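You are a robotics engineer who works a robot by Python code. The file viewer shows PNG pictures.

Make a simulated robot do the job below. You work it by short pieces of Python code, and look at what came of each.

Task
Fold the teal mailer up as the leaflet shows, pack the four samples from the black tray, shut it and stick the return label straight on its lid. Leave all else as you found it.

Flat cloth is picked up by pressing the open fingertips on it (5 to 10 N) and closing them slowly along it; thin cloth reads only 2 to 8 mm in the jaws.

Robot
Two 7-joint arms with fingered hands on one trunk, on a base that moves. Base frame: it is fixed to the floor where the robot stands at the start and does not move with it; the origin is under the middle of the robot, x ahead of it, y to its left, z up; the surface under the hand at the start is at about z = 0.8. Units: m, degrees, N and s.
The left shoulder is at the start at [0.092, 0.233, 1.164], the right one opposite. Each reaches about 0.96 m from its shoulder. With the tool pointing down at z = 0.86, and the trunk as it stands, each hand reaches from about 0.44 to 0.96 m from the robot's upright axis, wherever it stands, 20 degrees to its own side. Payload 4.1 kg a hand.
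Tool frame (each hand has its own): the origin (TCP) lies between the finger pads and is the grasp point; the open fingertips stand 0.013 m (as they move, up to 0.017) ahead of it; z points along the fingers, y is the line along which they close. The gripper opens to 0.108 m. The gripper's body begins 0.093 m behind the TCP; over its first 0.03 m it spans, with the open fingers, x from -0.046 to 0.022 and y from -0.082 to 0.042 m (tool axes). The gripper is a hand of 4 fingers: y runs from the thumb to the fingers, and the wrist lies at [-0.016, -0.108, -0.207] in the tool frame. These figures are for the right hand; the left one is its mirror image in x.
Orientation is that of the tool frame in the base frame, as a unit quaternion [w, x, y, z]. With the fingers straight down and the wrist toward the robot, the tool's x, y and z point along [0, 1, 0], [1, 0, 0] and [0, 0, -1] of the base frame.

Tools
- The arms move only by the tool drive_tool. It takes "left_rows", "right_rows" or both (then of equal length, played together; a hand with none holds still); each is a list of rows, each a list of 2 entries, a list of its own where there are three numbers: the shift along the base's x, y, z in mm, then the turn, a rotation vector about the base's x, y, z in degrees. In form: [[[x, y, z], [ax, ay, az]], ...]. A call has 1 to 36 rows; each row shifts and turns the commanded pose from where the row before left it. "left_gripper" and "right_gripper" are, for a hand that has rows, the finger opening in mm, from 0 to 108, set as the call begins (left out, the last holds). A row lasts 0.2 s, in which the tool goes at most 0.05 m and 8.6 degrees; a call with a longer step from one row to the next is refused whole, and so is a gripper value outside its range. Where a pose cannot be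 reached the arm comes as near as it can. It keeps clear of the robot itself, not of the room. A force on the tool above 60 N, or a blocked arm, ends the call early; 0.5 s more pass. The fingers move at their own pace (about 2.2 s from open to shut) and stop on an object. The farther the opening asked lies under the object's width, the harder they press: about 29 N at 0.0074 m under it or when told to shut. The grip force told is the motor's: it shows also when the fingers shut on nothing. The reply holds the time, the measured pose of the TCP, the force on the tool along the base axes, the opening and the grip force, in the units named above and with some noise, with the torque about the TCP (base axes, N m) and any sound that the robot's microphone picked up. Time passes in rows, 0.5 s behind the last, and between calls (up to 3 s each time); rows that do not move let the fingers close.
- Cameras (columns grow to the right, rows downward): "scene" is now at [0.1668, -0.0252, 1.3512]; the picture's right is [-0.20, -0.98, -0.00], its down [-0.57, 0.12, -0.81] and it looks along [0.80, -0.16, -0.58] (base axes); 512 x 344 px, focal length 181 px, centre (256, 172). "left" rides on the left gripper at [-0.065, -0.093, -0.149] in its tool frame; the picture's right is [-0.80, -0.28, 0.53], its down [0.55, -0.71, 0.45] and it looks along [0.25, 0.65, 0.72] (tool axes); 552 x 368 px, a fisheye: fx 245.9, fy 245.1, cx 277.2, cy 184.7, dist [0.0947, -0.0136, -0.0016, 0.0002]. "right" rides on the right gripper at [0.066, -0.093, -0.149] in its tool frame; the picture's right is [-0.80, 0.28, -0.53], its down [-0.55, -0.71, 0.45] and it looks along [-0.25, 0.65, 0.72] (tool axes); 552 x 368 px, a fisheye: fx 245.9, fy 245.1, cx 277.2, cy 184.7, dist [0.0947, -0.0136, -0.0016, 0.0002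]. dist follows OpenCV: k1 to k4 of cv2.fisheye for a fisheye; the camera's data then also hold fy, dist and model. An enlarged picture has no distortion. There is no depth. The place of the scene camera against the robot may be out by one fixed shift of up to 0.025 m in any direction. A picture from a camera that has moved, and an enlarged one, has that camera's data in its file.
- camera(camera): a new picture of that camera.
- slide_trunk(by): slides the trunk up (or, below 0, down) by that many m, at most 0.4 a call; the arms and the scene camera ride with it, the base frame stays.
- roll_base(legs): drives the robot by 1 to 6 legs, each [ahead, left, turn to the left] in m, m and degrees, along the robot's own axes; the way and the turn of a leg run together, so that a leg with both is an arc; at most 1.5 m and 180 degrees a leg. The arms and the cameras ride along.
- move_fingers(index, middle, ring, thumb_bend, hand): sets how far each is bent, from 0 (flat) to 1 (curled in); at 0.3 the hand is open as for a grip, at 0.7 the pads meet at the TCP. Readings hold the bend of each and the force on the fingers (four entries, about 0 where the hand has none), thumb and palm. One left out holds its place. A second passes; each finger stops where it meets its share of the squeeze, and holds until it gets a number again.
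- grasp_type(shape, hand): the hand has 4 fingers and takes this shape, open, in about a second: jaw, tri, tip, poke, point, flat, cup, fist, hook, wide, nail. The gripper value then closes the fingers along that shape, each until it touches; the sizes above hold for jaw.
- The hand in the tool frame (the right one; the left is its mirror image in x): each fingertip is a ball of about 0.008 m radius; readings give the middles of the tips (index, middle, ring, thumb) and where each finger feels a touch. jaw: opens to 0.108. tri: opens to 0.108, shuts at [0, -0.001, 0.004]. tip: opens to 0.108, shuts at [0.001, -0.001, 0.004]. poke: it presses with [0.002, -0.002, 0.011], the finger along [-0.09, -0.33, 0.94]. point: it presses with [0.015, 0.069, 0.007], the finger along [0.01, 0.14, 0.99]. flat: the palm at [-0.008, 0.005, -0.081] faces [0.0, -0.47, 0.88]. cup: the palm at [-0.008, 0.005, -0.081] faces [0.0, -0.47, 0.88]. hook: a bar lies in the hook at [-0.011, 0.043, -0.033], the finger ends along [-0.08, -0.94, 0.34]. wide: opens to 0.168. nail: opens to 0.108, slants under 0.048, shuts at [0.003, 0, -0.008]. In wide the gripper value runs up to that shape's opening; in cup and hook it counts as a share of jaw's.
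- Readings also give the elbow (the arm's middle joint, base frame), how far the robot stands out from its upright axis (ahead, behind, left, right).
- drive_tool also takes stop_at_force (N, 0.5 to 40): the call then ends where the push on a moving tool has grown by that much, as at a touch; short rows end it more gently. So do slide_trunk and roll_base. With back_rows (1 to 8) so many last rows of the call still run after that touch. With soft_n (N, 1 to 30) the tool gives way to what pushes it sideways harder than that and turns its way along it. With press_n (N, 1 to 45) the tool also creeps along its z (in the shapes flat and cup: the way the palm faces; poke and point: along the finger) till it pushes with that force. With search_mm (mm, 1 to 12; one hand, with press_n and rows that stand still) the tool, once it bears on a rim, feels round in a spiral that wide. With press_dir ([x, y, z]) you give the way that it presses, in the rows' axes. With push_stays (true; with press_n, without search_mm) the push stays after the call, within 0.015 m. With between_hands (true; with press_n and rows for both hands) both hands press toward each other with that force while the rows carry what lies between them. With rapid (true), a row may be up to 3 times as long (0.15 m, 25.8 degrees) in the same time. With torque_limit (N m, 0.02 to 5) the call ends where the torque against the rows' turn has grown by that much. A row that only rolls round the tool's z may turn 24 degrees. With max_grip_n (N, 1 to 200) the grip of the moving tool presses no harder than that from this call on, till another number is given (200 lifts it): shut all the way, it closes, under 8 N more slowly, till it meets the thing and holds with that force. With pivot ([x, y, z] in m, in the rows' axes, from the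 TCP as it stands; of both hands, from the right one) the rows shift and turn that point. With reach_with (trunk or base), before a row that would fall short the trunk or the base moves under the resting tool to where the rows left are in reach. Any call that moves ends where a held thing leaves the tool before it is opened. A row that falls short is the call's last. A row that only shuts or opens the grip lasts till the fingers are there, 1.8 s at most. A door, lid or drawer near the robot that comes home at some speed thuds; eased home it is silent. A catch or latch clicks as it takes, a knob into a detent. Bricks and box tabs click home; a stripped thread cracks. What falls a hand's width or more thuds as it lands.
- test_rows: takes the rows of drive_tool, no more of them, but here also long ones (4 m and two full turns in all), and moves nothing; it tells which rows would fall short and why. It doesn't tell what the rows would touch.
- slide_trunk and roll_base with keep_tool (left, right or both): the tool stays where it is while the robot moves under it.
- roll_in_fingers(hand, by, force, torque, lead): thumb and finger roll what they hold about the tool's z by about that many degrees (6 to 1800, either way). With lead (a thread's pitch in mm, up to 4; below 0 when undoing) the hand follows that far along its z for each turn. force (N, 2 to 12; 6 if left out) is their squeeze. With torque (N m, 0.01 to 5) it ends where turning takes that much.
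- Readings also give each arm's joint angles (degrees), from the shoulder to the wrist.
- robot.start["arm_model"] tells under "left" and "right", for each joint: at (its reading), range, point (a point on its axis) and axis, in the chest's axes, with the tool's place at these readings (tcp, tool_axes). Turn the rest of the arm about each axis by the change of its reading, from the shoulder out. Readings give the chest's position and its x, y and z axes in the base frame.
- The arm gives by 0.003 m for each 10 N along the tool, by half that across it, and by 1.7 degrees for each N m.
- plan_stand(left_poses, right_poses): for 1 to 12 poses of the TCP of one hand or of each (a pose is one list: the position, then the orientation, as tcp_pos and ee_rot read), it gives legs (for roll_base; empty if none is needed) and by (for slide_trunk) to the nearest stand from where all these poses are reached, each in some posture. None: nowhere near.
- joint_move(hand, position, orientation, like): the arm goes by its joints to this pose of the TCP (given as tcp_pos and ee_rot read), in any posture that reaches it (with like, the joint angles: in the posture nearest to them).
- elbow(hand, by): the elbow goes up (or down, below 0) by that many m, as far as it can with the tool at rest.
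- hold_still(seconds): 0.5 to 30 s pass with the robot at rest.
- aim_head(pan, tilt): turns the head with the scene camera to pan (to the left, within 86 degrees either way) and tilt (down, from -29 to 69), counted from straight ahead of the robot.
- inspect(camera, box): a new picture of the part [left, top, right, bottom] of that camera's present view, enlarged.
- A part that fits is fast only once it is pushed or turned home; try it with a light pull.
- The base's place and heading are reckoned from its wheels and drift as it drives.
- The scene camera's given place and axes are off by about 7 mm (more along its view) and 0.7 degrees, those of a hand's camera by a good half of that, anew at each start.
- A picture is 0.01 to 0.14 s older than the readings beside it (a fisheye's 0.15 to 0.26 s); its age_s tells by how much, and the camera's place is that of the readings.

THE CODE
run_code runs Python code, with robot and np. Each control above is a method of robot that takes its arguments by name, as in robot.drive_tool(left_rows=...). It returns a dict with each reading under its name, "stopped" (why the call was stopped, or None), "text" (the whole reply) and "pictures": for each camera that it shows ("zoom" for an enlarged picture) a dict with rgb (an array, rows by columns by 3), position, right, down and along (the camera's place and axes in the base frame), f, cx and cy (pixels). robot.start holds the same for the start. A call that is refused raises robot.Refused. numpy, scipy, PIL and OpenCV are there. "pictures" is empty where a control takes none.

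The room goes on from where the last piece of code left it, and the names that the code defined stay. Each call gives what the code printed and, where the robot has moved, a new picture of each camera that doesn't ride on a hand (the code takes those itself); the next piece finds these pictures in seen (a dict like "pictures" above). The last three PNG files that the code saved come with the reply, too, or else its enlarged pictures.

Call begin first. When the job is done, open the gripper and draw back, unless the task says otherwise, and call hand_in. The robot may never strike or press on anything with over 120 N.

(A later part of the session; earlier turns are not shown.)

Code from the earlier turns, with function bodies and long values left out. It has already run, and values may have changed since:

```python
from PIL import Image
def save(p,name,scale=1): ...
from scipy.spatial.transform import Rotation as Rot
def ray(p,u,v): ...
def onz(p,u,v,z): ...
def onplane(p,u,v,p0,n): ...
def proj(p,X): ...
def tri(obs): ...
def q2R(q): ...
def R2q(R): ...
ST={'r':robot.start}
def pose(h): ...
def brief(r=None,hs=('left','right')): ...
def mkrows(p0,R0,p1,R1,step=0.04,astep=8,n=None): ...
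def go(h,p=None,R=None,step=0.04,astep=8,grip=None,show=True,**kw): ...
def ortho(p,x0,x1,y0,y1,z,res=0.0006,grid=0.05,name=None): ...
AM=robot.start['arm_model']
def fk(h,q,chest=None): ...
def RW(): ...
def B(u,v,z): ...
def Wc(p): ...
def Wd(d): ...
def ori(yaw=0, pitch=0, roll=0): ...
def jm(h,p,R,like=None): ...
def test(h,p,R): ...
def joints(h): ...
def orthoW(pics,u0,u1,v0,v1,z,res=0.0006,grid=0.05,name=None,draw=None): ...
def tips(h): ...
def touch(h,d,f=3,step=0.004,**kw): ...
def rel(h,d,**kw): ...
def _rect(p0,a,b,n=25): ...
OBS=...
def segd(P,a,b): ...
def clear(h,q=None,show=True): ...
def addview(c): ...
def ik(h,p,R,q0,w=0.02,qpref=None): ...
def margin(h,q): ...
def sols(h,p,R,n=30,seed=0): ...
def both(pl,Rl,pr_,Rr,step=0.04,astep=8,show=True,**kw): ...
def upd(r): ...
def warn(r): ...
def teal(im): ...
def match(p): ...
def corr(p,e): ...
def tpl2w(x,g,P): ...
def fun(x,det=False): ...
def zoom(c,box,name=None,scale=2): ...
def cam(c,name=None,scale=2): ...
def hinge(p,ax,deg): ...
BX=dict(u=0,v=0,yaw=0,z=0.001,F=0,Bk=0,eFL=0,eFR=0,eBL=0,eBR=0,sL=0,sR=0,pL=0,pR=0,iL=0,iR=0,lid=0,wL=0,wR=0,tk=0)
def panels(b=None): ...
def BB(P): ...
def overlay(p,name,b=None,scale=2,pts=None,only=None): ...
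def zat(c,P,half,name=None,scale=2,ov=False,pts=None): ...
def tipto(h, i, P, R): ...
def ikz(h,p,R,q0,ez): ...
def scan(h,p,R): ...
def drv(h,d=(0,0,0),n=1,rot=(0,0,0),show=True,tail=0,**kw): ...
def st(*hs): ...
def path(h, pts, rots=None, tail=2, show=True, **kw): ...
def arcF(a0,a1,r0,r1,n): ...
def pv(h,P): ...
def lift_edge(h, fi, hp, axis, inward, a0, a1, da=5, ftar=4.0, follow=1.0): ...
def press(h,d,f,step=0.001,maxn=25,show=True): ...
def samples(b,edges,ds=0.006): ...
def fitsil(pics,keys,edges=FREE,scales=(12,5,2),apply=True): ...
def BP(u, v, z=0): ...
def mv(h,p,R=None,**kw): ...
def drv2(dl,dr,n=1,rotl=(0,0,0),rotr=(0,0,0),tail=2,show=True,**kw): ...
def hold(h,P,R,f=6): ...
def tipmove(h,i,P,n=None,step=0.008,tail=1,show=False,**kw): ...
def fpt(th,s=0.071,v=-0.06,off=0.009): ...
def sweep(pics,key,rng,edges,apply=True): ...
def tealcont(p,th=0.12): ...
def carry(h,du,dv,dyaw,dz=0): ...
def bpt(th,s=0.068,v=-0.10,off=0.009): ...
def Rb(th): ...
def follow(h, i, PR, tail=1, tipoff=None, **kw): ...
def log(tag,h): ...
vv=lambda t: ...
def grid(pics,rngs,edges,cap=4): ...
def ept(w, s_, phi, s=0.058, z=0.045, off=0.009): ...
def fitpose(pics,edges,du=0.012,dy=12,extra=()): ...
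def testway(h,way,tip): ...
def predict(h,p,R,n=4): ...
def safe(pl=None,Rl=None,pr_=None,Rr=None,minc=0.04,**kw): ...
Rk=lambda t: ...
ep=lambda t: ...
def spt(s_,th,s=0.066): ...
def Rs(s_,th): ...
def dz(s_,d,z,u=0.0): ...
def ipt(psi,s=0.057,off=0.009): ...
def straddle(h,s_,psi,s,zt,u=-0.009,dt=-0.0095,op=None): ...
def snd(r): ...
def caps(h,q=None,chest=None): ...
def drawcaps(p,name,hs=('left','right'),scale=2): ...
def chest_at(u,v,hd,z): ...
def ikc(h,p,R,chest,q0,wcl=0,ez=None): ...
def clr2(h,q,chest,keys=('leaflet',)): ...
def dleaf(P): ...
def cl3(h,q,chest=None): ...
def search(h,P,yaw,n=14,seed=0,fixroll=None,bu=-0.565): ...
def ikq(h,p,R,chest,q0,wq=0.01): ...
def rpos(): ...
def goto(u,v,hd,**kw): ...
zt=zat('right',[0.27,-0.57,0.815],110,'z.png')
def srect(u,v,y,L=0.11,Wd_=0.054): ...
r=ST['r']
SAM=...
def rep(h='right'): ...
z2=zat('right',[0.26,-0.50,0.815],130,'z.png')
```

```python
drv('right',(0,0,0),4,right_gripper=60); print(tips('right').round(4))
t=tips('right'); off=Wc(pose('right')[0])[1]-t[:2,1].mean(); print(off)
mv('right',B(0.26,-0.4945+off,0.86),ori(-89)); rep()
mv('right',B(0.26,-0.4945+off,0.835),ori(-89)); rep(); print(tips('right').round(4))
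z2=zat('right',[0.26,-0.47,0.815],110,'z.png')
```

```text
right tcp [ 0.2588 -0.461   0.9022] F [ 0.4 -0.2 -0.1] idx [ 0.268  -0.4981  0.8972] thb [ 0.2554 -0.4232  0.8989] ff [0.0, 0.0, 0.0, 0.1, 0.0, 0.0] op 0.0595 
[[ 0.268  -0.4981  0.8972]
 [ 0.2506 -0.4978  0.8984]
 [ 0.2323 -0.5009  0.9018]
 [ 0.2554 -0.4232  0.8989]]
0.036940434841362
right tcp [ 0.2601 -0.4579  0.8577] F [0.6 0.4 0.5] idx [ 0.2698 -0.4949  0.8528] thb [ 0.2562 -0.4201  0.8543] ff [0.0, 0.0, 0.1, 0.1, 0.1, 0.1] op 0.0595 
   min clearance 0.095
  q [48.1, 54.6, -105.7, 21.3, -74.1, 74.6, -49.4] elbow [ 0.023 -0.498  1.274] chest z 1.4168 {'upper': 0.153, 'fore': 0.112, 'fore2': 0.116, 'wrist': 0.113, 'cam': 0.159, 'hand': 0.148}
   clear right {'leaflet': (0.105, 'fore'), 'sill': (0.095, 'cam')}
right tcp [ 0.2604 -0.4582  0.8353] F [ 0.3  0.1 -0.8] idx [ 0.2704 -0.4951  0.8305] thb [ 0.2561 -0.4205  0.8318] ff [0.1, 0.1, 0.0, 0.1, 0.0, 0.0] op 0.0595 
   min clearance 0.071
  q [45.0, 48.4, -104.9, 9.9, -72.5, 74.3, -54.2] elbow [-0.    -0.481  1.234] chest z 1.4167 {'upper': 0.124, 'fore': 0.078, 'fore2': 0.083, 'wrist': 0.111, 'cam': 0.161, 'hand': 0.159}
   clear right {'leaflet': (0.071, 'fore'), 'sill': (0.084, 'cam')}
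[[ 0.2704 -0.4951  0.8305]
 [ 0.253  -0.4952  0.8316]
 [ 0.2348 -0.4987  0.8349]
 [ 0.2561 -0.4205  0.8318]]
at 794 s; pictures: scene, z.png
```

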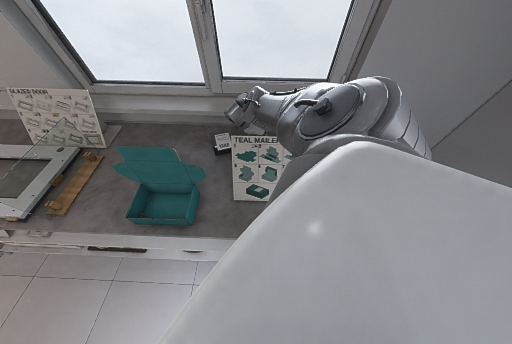

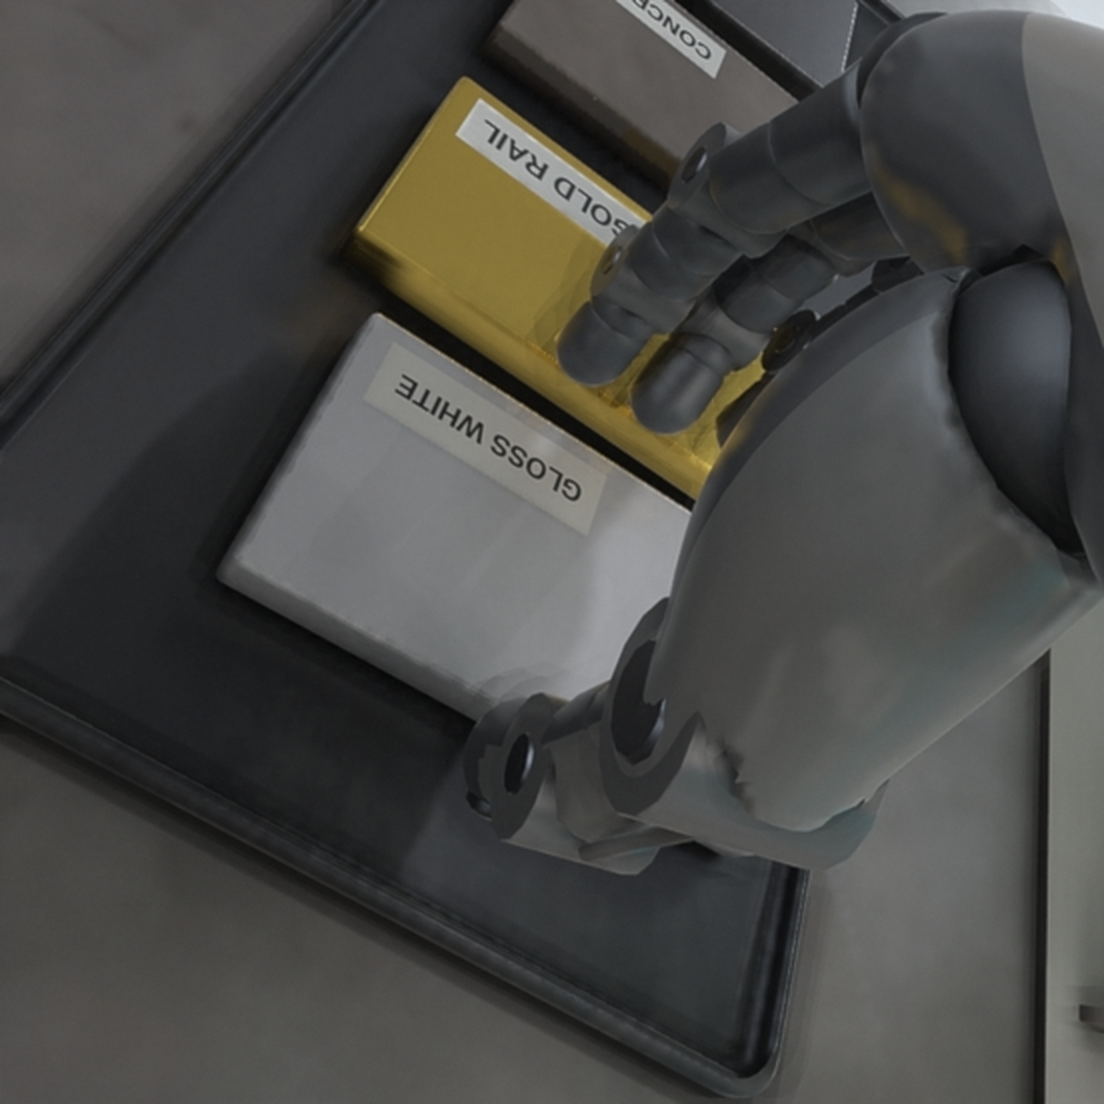

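```python
r=ST['r']; cp=np.array(r['chest position']); C=np.array(r['chest axes']).T
print(AM['right']['range'])
q0=r['right_joint angles']
for dz in (0,-0.02,-0.04,-0.06,-0.09):
    ch=(cp+[0,0,dz],C)
    for nm in ('white','worktop'):
        u,v,y=SAM[nm]
        q,e=ikq('right',B(u+0.006,v,0.815),ori(-89),ch,q0)
        print(dz,nm,q.round(0),round(e,1),{k:round(x,3) for k,x in cl3('right',q,ch).items()})
```

```text
[[-66.0, 170.0], [-23.0, 147.0], [-147.0, 147.0], [2.0, 144.0], [-164.0, 164.0], [-115.0, 115.0], [-172.0, 172.0]]
0 white [  44.   45. -137.    7.  -39.   70.  -56.] 6.7 {'upper': 0.111, 'fore': 0.06, 'fore2': 0.063, 'wrist': 0.104, 'cam': 0.16, 'hand': 0.164}
0 worktop [  35.   60. -135.   19.  -35.   56.  -66.] 0.2 {'upper': 0.129, 'fore': 0.087, 'fore2': 0.094, 'wrist': 0.137, 'cam': 0.193, 'hand': 0.193}
-0.02 white [  48.   48. -136.   12.  -43.   71.  -55.] 1.2 {'upper': 0.109, 'fore': 0.063, 'fore2': 0.07, 'wrist': 0.113, 'cam': 0.167, 'hand': 0.17}
-0.02 worktop [  39.   65. -132.   28.  -43.   54.  -63.] 0.1 {'upper': 0.139, 'fore': 0.1, 'fore2': 0.106, 'wrist': 0.138, 'cam': 0.193, 'hand': 0.194}
-0.04 white [  53.   52. -135.   22.  -47.   69.  -52.] 0.2 {'upper': 0.119, 'fore': 0.077, 'fore2': 0.084, 'wrist': 0.114, 'cam': 0.169, 'hand': 0.171}
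-0.04 worktop [  41.   69. -127.   33.  -51.   54.  -60.] 0.0 {'upper': 0.144, 'fore': 0.106, 'fore2': 0.112, 'wrist': 0.138, 'cam': 0.194, 'hand': 0.194}
-0.06 white [  56.   56. -135.   29.  -50.   68.  -49.] 0.1 {'upper': 0.126, 'fore': 0.086, 'fore2': 0.092, 'wrist': 0.114, 'cam': 0.169, 'hand': 0.171}
-0.06 worktop [  43.   73. -124.   38.  -57.   55.  -57.] 0.0 {'upper': 0.146, 'fore': 0.11, 'fore2': 0.116, 'wrist': 0.138, 'cam': 0.194, 'hand': 0.194}
-0.09 white [  61.   60. -135.   37.  -54.   68.  -46.] 0.1 {'upper': 0.13, 'fore': 0.093, 'fore2': 0.099, 'wrist': 0.114, 'cam': 0.169, 'hand': 0.171}
-0.09 worktop [  46.   78. -122.   44.  -63.   56.  -55.] 0.0 {'upper': 0.148, 'fore': 0.112, 'fore2': 0.119, 'wrist': 0.138, 'cam': 0.194, 'hand': 0.194}
at 794 s; pictures: none, as the robot has not moved
```

```python
mv('right',B(0.26,-0.4575,0.875),ori(-89)); rep()
r=upd(robot.slide_trunk(by=-0.07,keep_tool='right')); st('right'); rep()
```

```text
right tcp [ 0.2599 -0.4581  0.8747] F [-0.1  0.3  0.2] idx [ 0.2698 -0.4951  0.8699] thb [ 0.2559 -0.4204  0.8712] ff [0.0, 0.0, 0.1, 0.1, 0.0, 0.1] op 0.0595 
   min clearance 0.071
  q [50.3, 58.3, -106.2, 28.3, -75.8, 74.5, -45.8] elbow [ 0.036 -0.506  1.296] chest z 1.4169 {'upper': 0.174, 'fore': 0.134, 'fore2': 0.135, 'wrist': 0.11, 'cam': 0.157, 'hand': 0.14}
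   clear right {'leaflet': (0.105, 'wrist'), 'sill': (0.107, 'cam')}
right tcp [ 0.2603 -0.4576  0.8762] F [ 0.3 -0.4 -0.4] idx [ 0.27   -0.4945  0.8714] thb [ 0.2563 -0.4198  0.8727] ff [0.1, 0.0, 0.0, 0.0, 0.0, 0.0] op 0.0595 
  q [59.2, 67.9, -111.6, 43.8, -76.3, 76.1, -40.6] elbow [ 0.057 -0.525  1.301] chest z 1.3486 {'upper': 0.175, 'fore': 0.14, 'fore2': 0.142, 'wrist': 0.109, 'cam': 0.155, 'hand': 0.139}
   clear right {'leaflet': (0.104, 'wrist'), 'sill': (0.108, 'cam')}
at 798 s; pictures: scene
```

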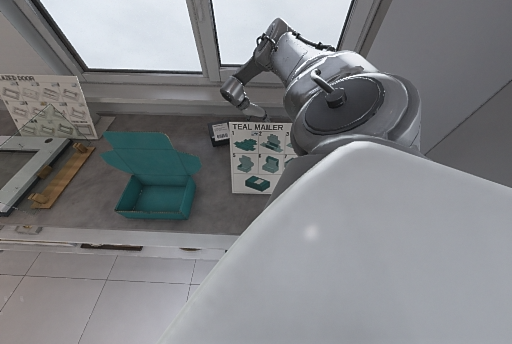

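```python
mv('right',B(0.26,-0.4570,0.832),ori(-89)); rep()
press('right',(0,0,-1),1.5,step=0.001,maxn=14); print(tips('right').round(4)); print([ (k,ST['r'][k]) for k in ST['r'] if 'right' in k and 'touch' in k])
z2=zat('right',[0.26,-0.47,0.815],110,'z.png')
```

```text
right tcp [ 0.2586 -0.4575  0.8321] F [0.3 0.1 0. ] idx [ 0.2682 -0.4944  0.8268] thb [ 0.2546 -0.4197  0.829 ] ff [0.0, 0.0, 0.0, 0.1, 0.0, 0.0] op 0.0595 
   min clearance 0.082
  q [53.7, 61.9, -110.0, 34.2, -73.7, 74.4, -44.5] elbow [ 0.044 -0.51   1.255] chest z 1.3486 {'upper': 0.132, 'fore': 0.097, 'fore2': 0.104, 'wrist': 0.112, 'cam': 0.162, 'hand': 0.16}
   clear right {'leaflet': (0.09, 'fore'), 'sill': (0.082, 'cam')}
right tcp [ 0.2602 -0.4565  0.8248] F [-0.4  1.6  2.2] idx [ 0.2699 -0.4934  0.8196] thb [ 0.2563 -0.4187  0.8216] ff [0.2, 2.1, 0.0, 0.1, 0.1, 0.1] op 0.0602 
[[ 0.2699 -0.4934  0.8196]
 [ 0.2503 -0.4936  0.8203]
 [ 0.2343 -0.4968  0.8246]
 [ 0.2563 -0.4187  0.8216]]
[('right_touch', [None, [-0.0124, 0.0425, 0.009], None, None])]
at 803 s; pictures: scene, z.png
```

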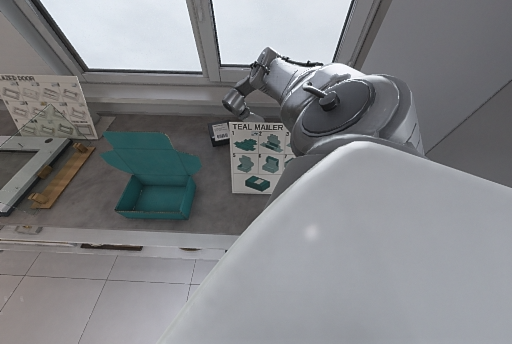

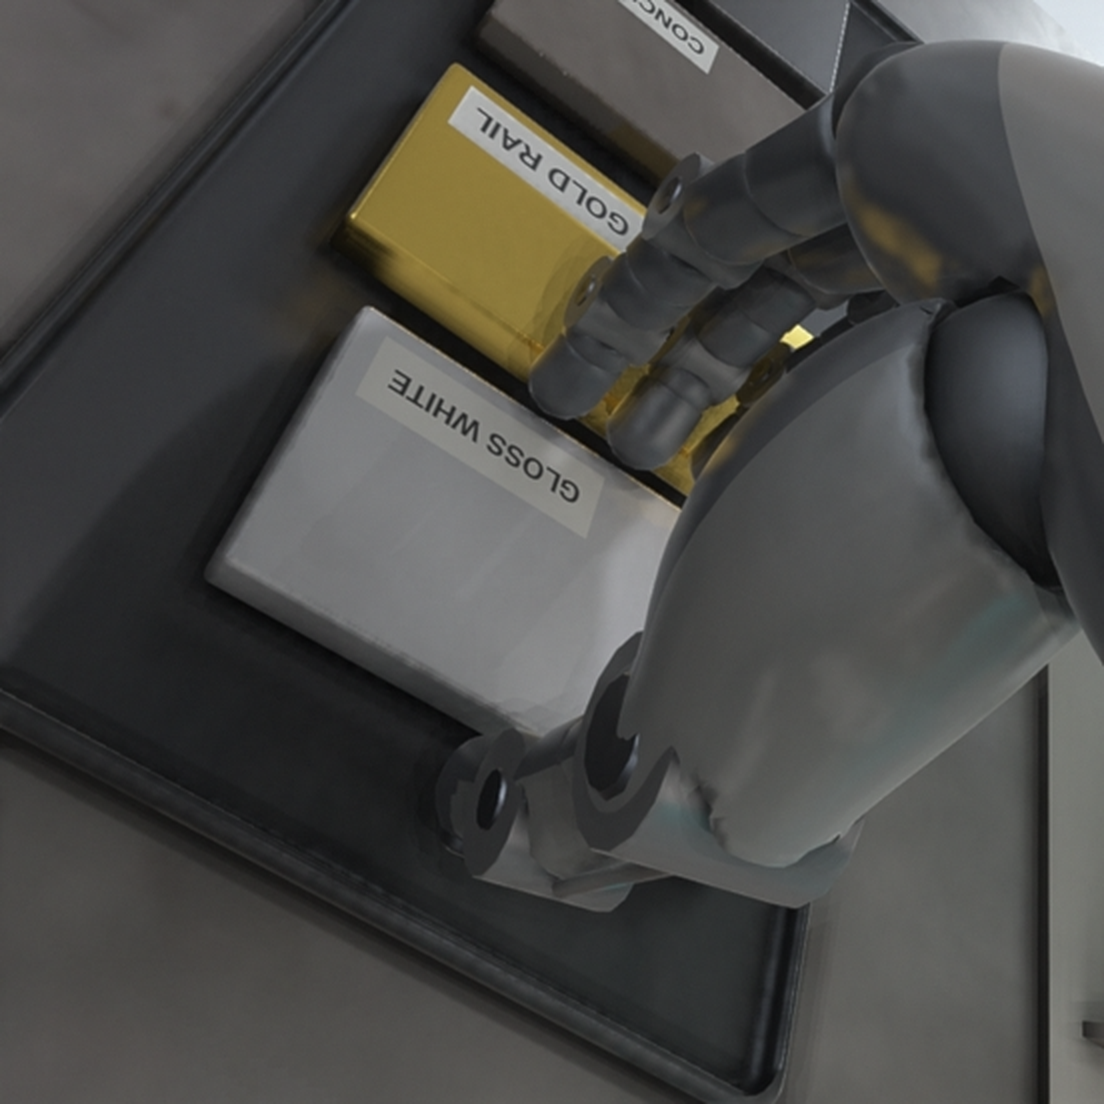

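```python
def tch(h='right'):
    r=ST['r']; p,R=pose(h)
    print('    touch W',[None if t is None else Wc(p+R.apply(t)).round(4).tolist() for t in r[h+'_touch']])
for i in range(4):
    drv('right',(0,0.0012,-0.0007),1,tail=1); tch()
for i in range(4):
    drv('right',(0,0.0005,-0.0012),1,tail=1); tch()
    if sum(ST['r']['right_finger forces'])>5: break
z2=zat('right',[0.26,-0.47,0.815],110,'z.png')
```

```text
right tcp [ 0.2605 -0.4554  0.8247] F [0.6 1.1 1.3] idx [ 0.2697 -0.4936  0.8199] thb [ 0.2565 -0.4177  0.8215] ff [0.0, 2.6, 0.0, 0.0, 0.0, 0.0] op 0.0604 
    touch W [None, [0.2475, -0.499, 0.8154], None, None]
right tcp [ 0.2592 -0.4558  0.8245] F [-0.1  0.5  2.8] idx [ 0.2684 -0.494   0.8198] thb [ 0.2553 -0.418   0.8213] ff [0.1, 2.7, 0.1, 0.0, 0.0, 0.0] op 0.0602 
    touch W [None, [0.2455, -0.5, 0.8165], None, None]
right tcp [ 0.2601 -0.4525  0.8224] F [-0.2  1.   1.8] idx [ 0.2693 -0.4907  0.8176] thb [ 0.2562 -0.4148  0.8192] ff [0.0, 1.4, 0.0, 0.0, 0.0, 0.0] op 0.0605 
    touch W [None, [0.2508, -0.4972, 0.8167], None, None]
right tcp [ 0.261  -0.4528  0.8214] F [-0.1  0.5  0.2] idx [ 0.2702 -0.491   0.8166] thb [ 0.257  -0.4151  0.8182] ff [0.0, 0.7, 0.0, 0.0, 0.1, 0.0] op 0.0605 
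    touch W [None, [0.2512, -0.496, 0.8165], None, None]
right tcp [ 0.2609 -0.4516  0.8214] F [-0.5  0.2  0.5] idx [ 0.2702 -0.4898  0.8166] thb [ 0.257  -0.4139  0.8182] ff [0.0, 1.0, 0.1, 0.0, 0.0, 0.0] op 0.0605 
    touch W [None, [0.2524, -0.4974, 0.8164], None, None]
right tcp [ 0.2607 -0.4516  0.8182] F [0.1 0.3 1.5] idx [ 0.2699 -0.4897  0.8134] thb [ 0.2567 -0.4138  0.815 ] ff [0.0, 1.4, 0.0, 0.0, 0.0, 0.1] op 0.0604 
    touch W [None, [0.2516, -0.4992, 0.8154], None, None]
right tcp [ 0.2612 -0.4505  0.8171] F [ 0.1 -0.1  0.7] idx [ 0.2704 -0.4887  0.8124] thb [ 0.2572 -0.4127  0.8139] ff [0.0, 1.4, 0.0, 0.1, 0.0, 0.0] op 0.0599 
    touch W [None, [0.2536, -0.4993, 0.8149], None, None]
right tcp [ 0.2603 -0.4512  0.8173] F [0.2 0.5 1.5] idx [ 0.2695 -0.4894  0.8126] thb [ 0.2563 -0.4135  0.8141] ff [1.3, 0.5, 0.0, 0.1, 0.0, 0.0] op 0.0609 
    touch W [[0.2742, -0.4906, 0.8037], [0.251, -0.5033, 0.8158], None, None]
at 808 s; pictures: scene, z.png
```

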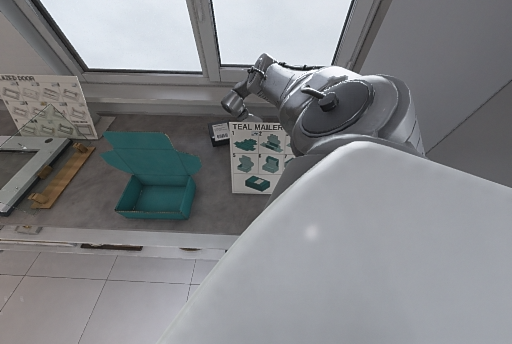

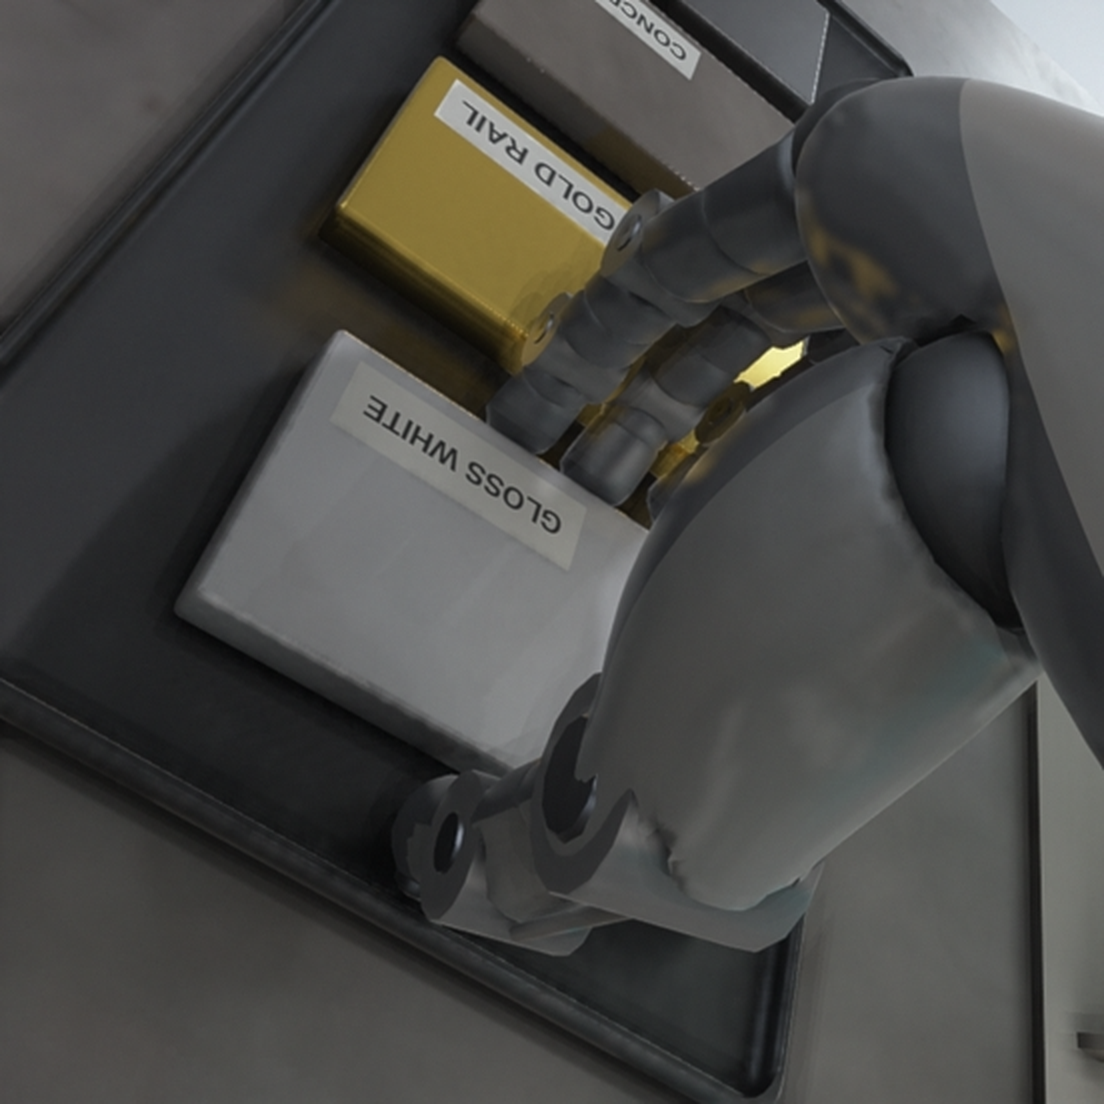

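```python
p,R=pose('right')
go('right',p+[0,0,-0.0005],ori(-89,1.5),show=False); st('right'); tch()
drv('right',(0,0,0),6,right_gripper=30,max_grip_n=14); tch(); print(tips('right').round(4), ST['r']['right_grip_force'] if 'right_grip_force' in ST['r'] else [k for k in ST['r'] if 'right' in k])
drv('right',(0,0,0.02),4,tail=2); tch()
z2=zat('right',[0.26,-0.46,0.83],110,'z.png')
```

```text
right tcp [ 0.2607 -0.45    0.8175] F [-0.  -1.3  3.4] idx [ 0.2703 -0.4881  0.8137] thb [ 0.2565 -0.4123  0.8134] ff [0.0, 0.0, 0.0, 0.0, 3.3, 0.0] op 0.0607 
    touch W [None, None, None, [0.2591, -0.4083, 0.8034]]
right tcp [ 0.2604 -0.4495  0.8176] F [-1.3  0.8  2.7] idx [ 0.2699 -0.4807  0.8145] thb [ 0.2563 -0.4147  0.8133] ff [7.8, 4.3, 1.5, 0.0, 16.8, 0.1] op 0.0486 
    touch W [[0.2687, -0.475, 0.8146], [0.252, -0.4759, 0.8149], [0.2342, -0.4769, 0.8167], [0.2568, -0.4191, 0.8124]]
[[ 0.2699 -0.4807  0.8145]
 [ 0.2516 -0.4811  0.8145]
 [ 0.2343 -0.4824  0.8189]
 [ 0.2563 -0.4147  0.8133]] ['right_tcp_pos', 'right_ee_rot', 'right_contact_force', 'right_mean force', 'right_torque', 'right_opening', 'right_gripper_force', 'right_shape', 'right_bend', 'right_finger forces', 'right_fingertips', 'right_touch', 'right_joint angles', 'right_elbow', "right joints allow a turn about the tool's z of"]
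right tcp [ 0.2598 -0.4512  0.8352] F [-0.2 -0.2  0.1] idx [ 0.2693 -0.4824  0.8323] thb [ 0.2558 -0.4164  0.8307] ff [7.8, 4.2, 1.5, 0.0, 13.3, 0.1] op 0.0486 
    touch W [[0.2678, -0.477, 0.8324], [0.2516, -0.4781, 0.8323], [0.2332, -0.4776, 0.8346], [0.2561, -0.4225, 0.8314]]
at 813 s; pictures: scene, z.png
```

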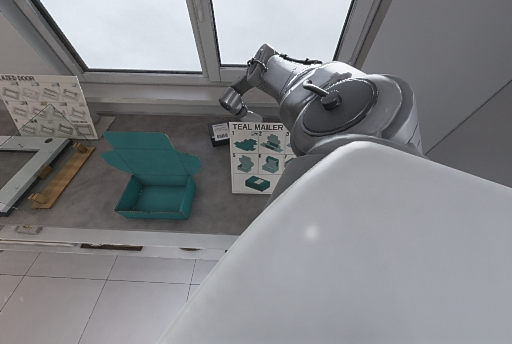

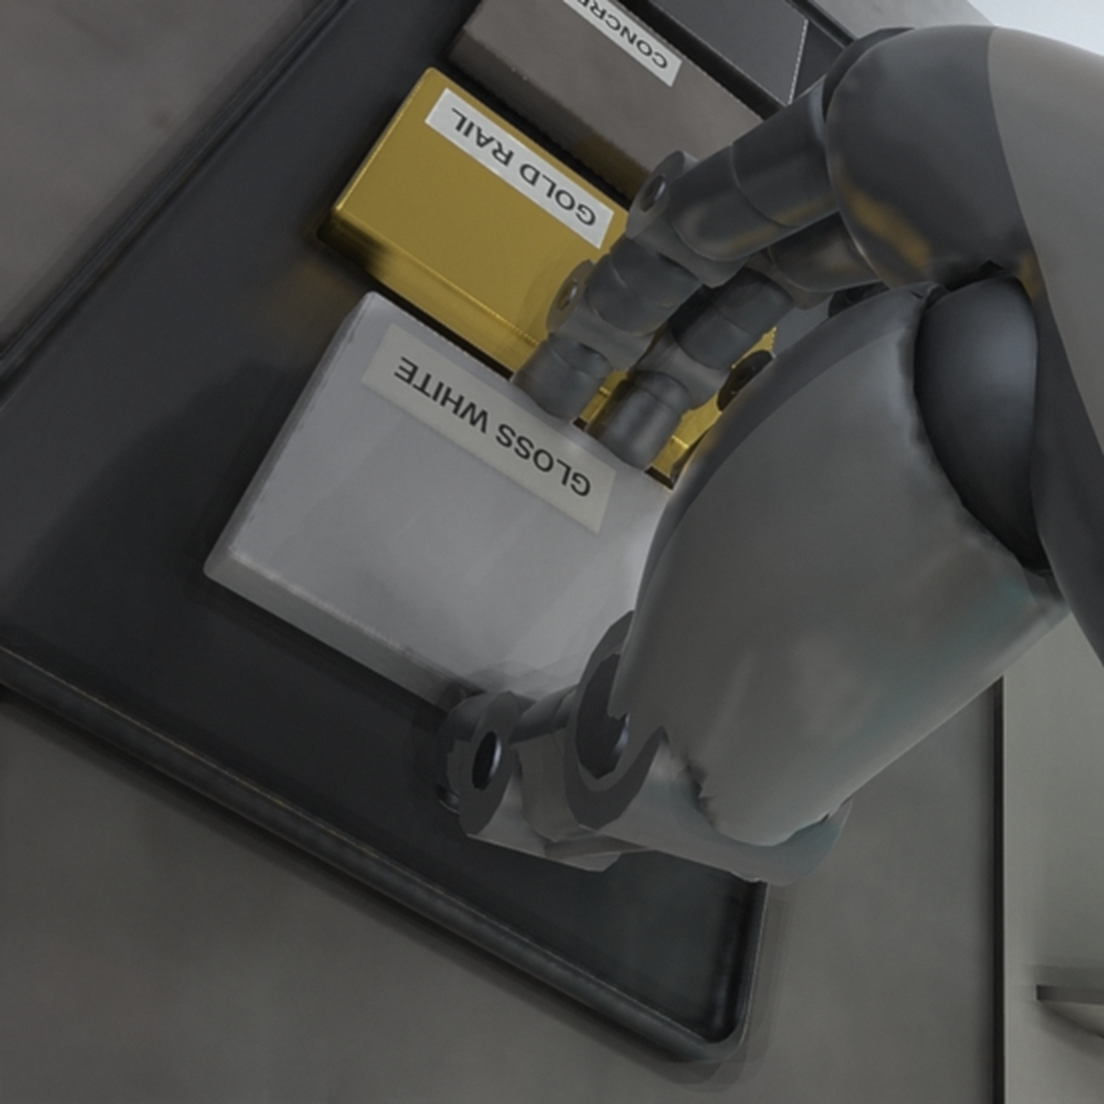

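```python
za=zoom('right',[120,90,380,300])
upd(robot.hold_still(seconds=3)); st('right'); print(ST['r']['right_mean force'])
drv('right',(0,0,0.03),1,tail=1); drv('right',(0,0,-0.025),1,tail=1); tch()
zb=zoom('right',[120,90,380,300])
Image.fromarray(np.hstack([za['rgb'],zb['rgb']])).save('z.png')
print(BX)
way=[([0.26,-0.45,1.17],ori(-89)),([0.0,-0.35,1.2],ori(-45)),([-0.14,-0.085,1.17],ori(0)),([-0.14,-0.085,0.83],ori(0))]
testway('right',way,np.zeros(3))
q=np.array(ST['r']['right_joint angles']); p0,R0=pose('right')
for P,R in way:
    p1=BB(P); rv=(R*R0.inv()).as_rotvec()
    for k in np.linspace(0,1,5)[1:]:
        q,e=ik('right',p0+(p1-p0)*k,Rot.from_rotvec(rv*k)*R0,q,0.02); print(Wc(p0+(p1-p0)*k).round(2),q.round(0),round(e,1),round(clear('right',q,False),3))
    p0,R0=p1,R
```

```text
right tcp [ 0.2598 -0.4512  0.8352] F [-0.2  0.7 -0.8] idx [ 0.2693 -0.4824  0.8322] thb [ 0.2558 -0.4164  0.8308] ff [7.8, 4.5, 1.3, 0.0, 13.6, 0.0] op 0.0487 
[-0.1, 0.17, -0.38]
right tcp [ 0.2595 -0.4497  0.8666] F [ 0.6  0.2 -0.8] idx [ 0.2692 -0.4806  0.8636] thb [ 0.2555 -0.4149  0.8622] ff [7.6, 4.5, 1.4, 0.1, 13.5, 0.1] op 0.0486 
right tcp [ 0.2586 -0.4497  0.8422] F [ 0.4  0.1 -0.3] idx [ 0.2683 -0.4806  0.8392] thb [ 0.2546 -0.4149  0.8378] ff [7.5, 4.6, 1.5, 0.1, 13.6, 0.0] op 0.0486 
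    touch W [[0.2686, -0.4756, 0.8383], [0.2498, -0.4764, 0.8386], [0.2314, -0.4762, 0.8402], [0.2546, -0.4207, 0.8382]]
{'u': np.float64(-0.1318), 'v': np.float64(-0.0834), 'yaw': np.float64(0.6967), 'z': 0.001, 'F': np.float64(85.0455), 'Bk': np.float64(86.4992), 'eFL': 86, 'eFR': 84.0, 'eBL': 90, 'eBR': 88.0, 'sL': 90, 'sR': 90, 'pL': 90, 'pR': 90, 'iL': 90, 'iR': 90, 'lid': np.float64(3.3898), 'wL': 0, 'wR': 0, 'tk': 0}
15 every row is in reach
[ 0.26 -0.45  0.92] [  64.   71. -111.   48.  -79.   81.  -40.] 0.0 0.107
[ 0.26 -0.45  1.01] [  73.   79. -112.   57.  -82.   87.  -39.] 0.0 0.127
[ 0.26 -0.45  1.09] [  81.   85. -111.   61.  -85.   95.  -40.] 0.0 0.141
[ 0.26 -0.45  1.17] [  90.   89. -110.   62.  -88.  104.  -43.] 0.0 0.185
[ 0.19 -0.42  1.18] [  94.   92. -108.   81.  -92.  105.  -38.] 0.0 0.148
[ 0.13 -0.4   1.18] [  98.   93. -106.   96.  -93.  106.  -35.] 0.0 0.128
[ 0.07 -0.38  1.19] [ 100.   91. -105.  107.  -93.  107.  -31.] 0.0 0.131
[ 0.   -0.35  1.2 ] [ 102.   86. -103.  116.  -91.  108.  -28.] 0.0 0.155
[-0.03 -0.28  1.19] [ 102.   75. -101.  114.  -92.  105.  -30.] 0.0 0.175
[-0.07 -0.22  1.18] [102.  65. -99. 109. -95. 103. -35.] 0.0 0.214
[-0.1  -0.15  1.18] [103.  56. -98. 103. -98. 100. -42.] 0.0 0.266
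[-0.14 -0.08  1.17] [ 103.   48.  -97.   95. -101.   96.  -51.] 0.0 0.326
[-0.14 -0.08  1.08] [  96.   44. -100.   94. -106.   91.  -47.] 0.0 0.296
[-0.14 -0.08  1.  ] [  89.   39. -102.   90. -112.   87.  -43.] 0.0 0.271
[-0.14 -0.08  0.91] [  82.   33. -105.   83. -117.   82.  -41.] 0.0 0.238
[-0.14 -0.08  0.83] [  74.   27. -107.   72. -121.   77.  -41.] 0.0 0.202
at 818 s; pictures: scene, z.png
```

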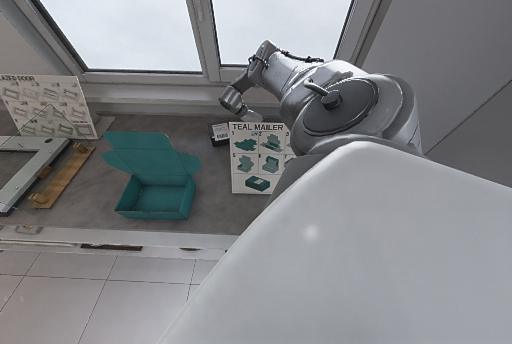

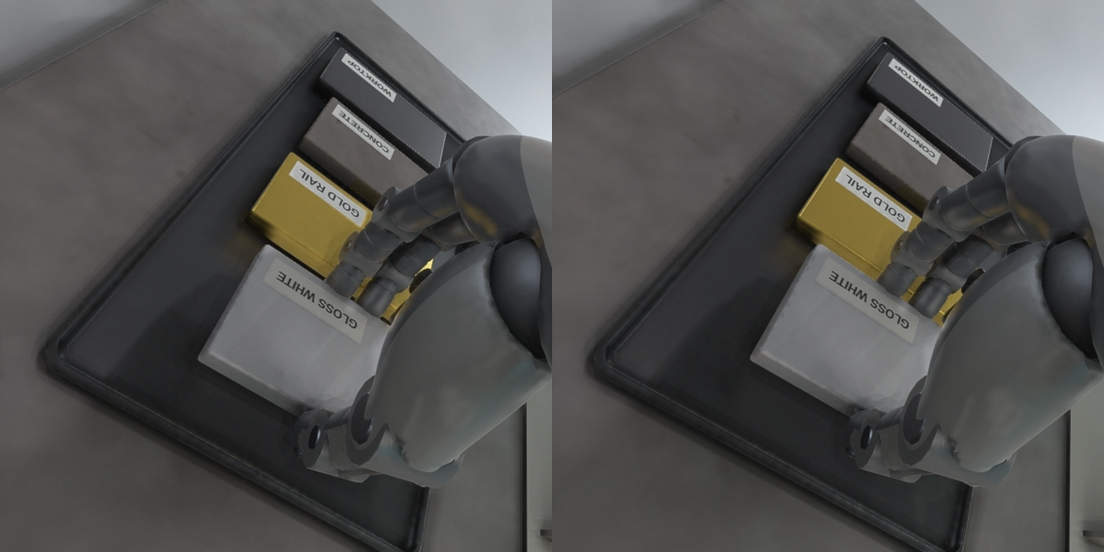

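```python
def tobox(z=1.0):
    p=Wc(pose('right')[0])
    mv('right',B(p[0]-0.01,p[1],1.0),ori(-89,1),show=False)
    mv('right',B(0.23,p[1],1.17),ori(-89,1),show=False)
    mv('right',B(0.0,-0.36,1.21),ori(-45,1),show=False)
    mv('right',B(-0.16,-0.14,1.2),ori(0,1),show=False)
    mv('right',B(-0.15,-0.085,z),ori(0,1)); rep()
tobox(1.02)
pr=cam('right','r.png'); overlay(pr,'o.png',scale=2)
```

```text
right tcp [-0.15   -0.0839  1.0222] F [ 1.1  0.3 -1.3] idx [-0.1189 -0.0749  1.0189] thb [-0.1849 -0.0872  1.0181] ff [7.2, 4.2, 1.4, 0.0, 12.7, 0.0] op 0.0486 
   min clearance 0.283
  q [93.5, 37.8, -105.4, 91.7, -108.5, 87.2, -41.0] elbow [-0.067 -0.293  1.415] chest z 1.349 {'upper': 0.323, 'fore': 0.321, 'fore2': 0.34, 'wrist': 0.353, 'cam': 0.425, 'hand': 0.286}
   clear right {}
at 833 s; pictures: scene, r.png, o.png
```

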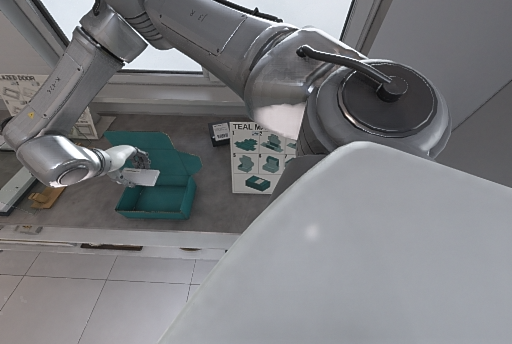

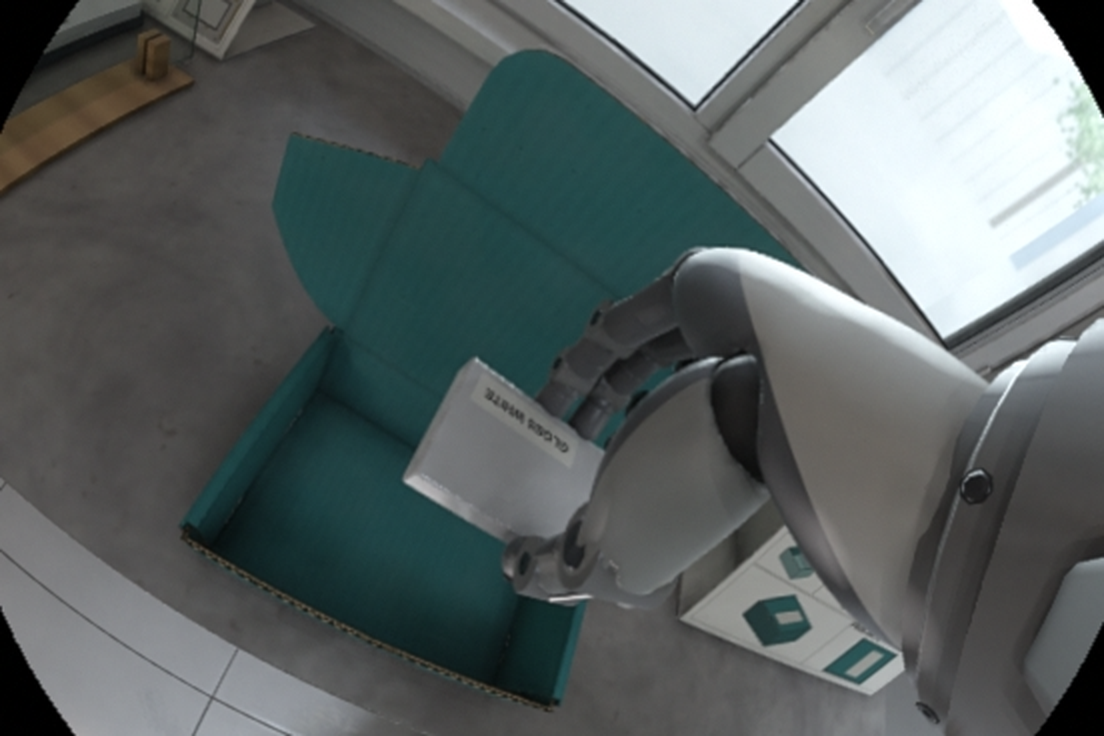

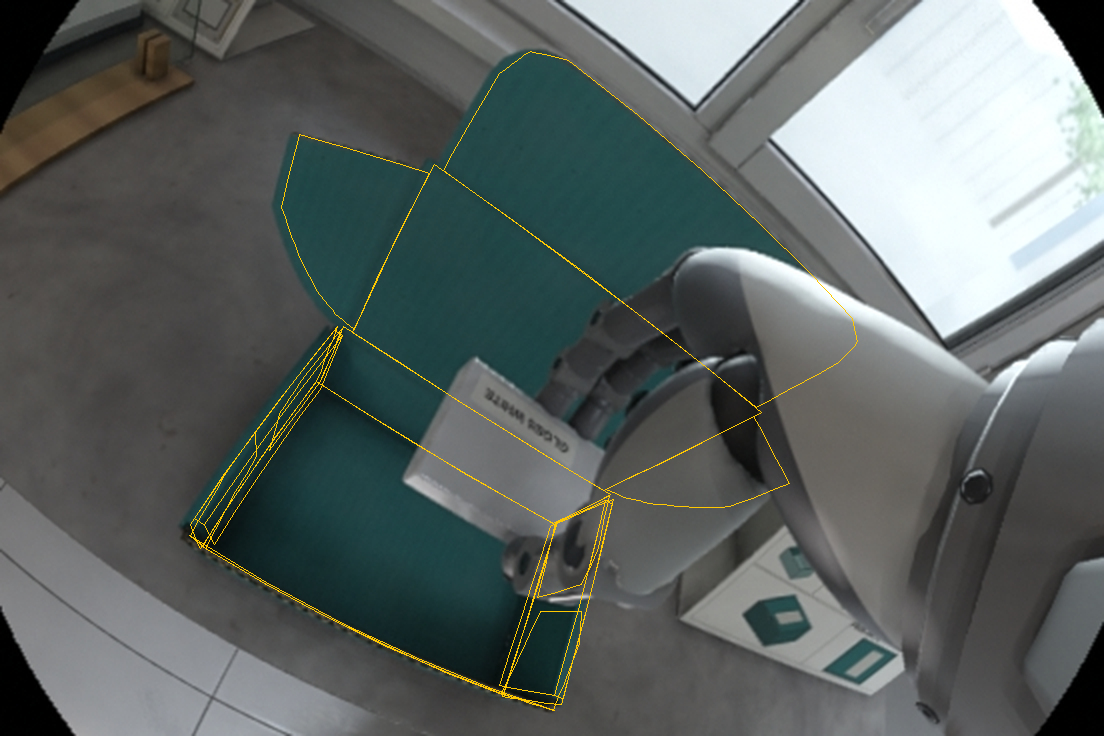

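```python
PLC=np.array([-0.136,-0.075])
mv('right',B(*PLC,0.93),ori(0.7,1.5),show=False)
mv('right',B(*PLC,0.885),ori(0.7,1.5)); 
pr=cam('right'); overlay(pr,'o.png',scale=2)
zat('scene',[-0.136,-0.08,0.9],60,'z.png');
```

```text
right tcp [-0.1364 -0.0747  0.8842] F [-0.6 -0.5 -0.6] idx [-0.1051 -0.0659  0.8809] thb [-0.1713 -0.0782  0.8801] ff [7.5, 4.4, 1.2, 0.0, 12.7, 0.0] op 0.0483 
   min clearance 0.239
at 835 s; pictures: scene, o.png, z.png
```

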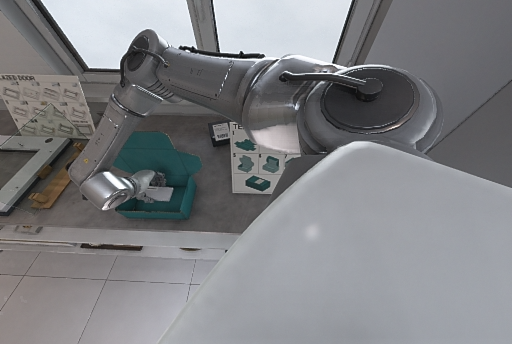

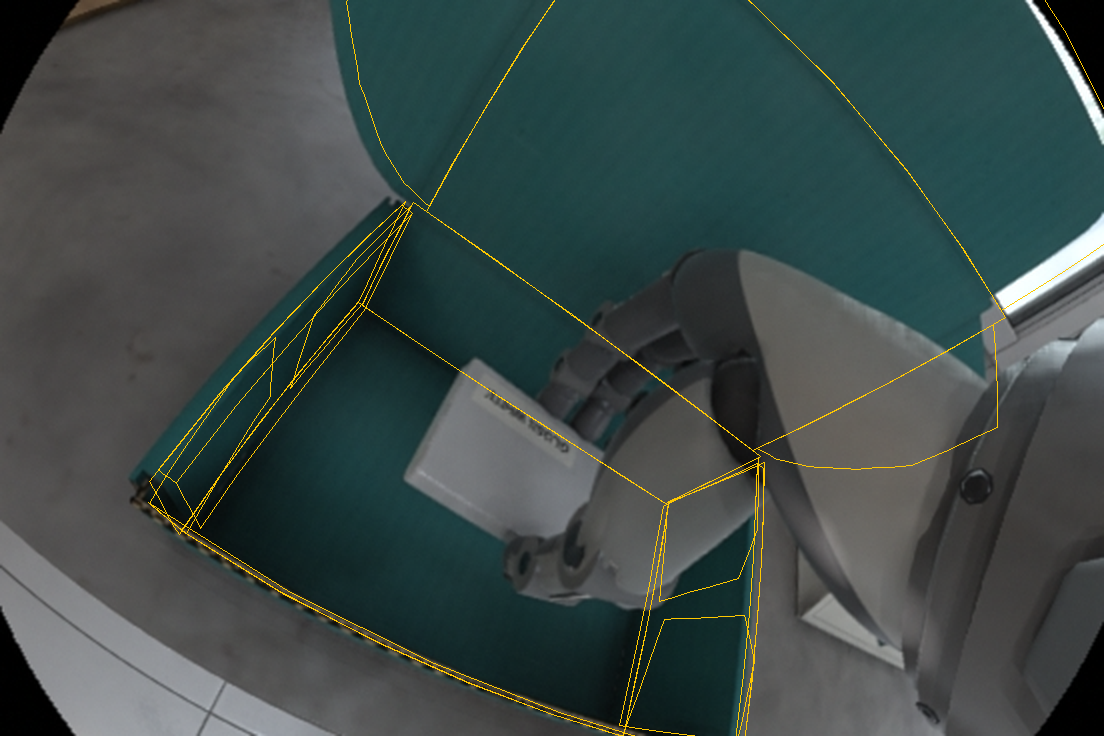

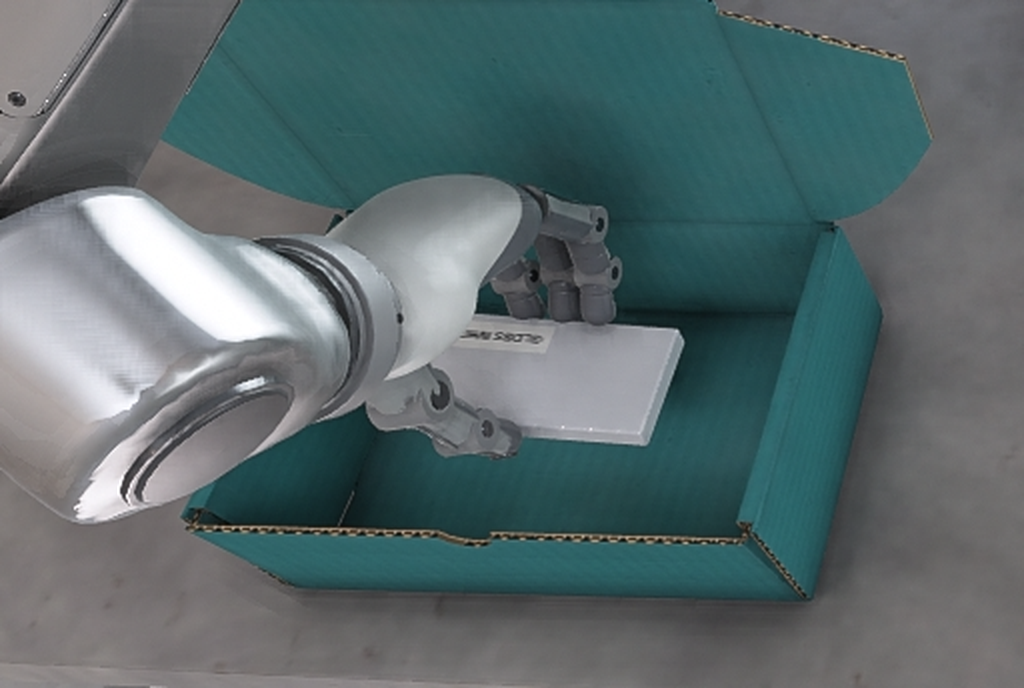

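```python
mv('right',B(PLC[0],PLC[1]+0.002,0.85),ori(0.7,1.5))
touch('right',(0,0,-0.04),f=2.5,step=0.003); st('right'); tch()
zat('scene',[-0.136,-0.08,0.86],60,'z.png'); pr=cam('right','r.png')
```

```text
right tcp [-0.1355 -0.0746  0.8496] F [-0.4 -0.1 -1.4] idx [-0.1042 -0.0659  0.8465] thb [-0.1704 -0.0782  0.8452] ff [7.5, 4.4, 1.2, 0.0, 12.7, 0.0] op 0.0483 
   min clearance 0.226
t 838.9 stopped: stopped in row 13 (right hand): the force on the tool changed by as much as was asked; the commanded pose now lies on the row's line, as far along as the tool got
  right pos [0.478, -0.2691, 0.819] q [0.013, 0.746, 0.665, 0.009] F [-0.7, -0.6, 0.6] open 0.0483 grip 14.0
right tcp [-0.1361 -0.0737  0.819 ] F [-0.6 -0.7  0.6] idx [-0.1049 -0.0642  0.8153] thb [-0.171  -0.0773  0.8145] ff [7.0, 4.8, 3.1, 0.0, 13.3, 0.0] op 0.0483 STOP stopped in row 13 (right hand): the force on the tool change
    touch W [[-0.11, -0.0644, 0.8156], [-0.1098, -0.0834, 0.8154], [-0.1096, -0.0991, 0.816], [-0.1647, -0.077, 0.8147]]
at 839 s; pictures: scene, z.png, r.png
```

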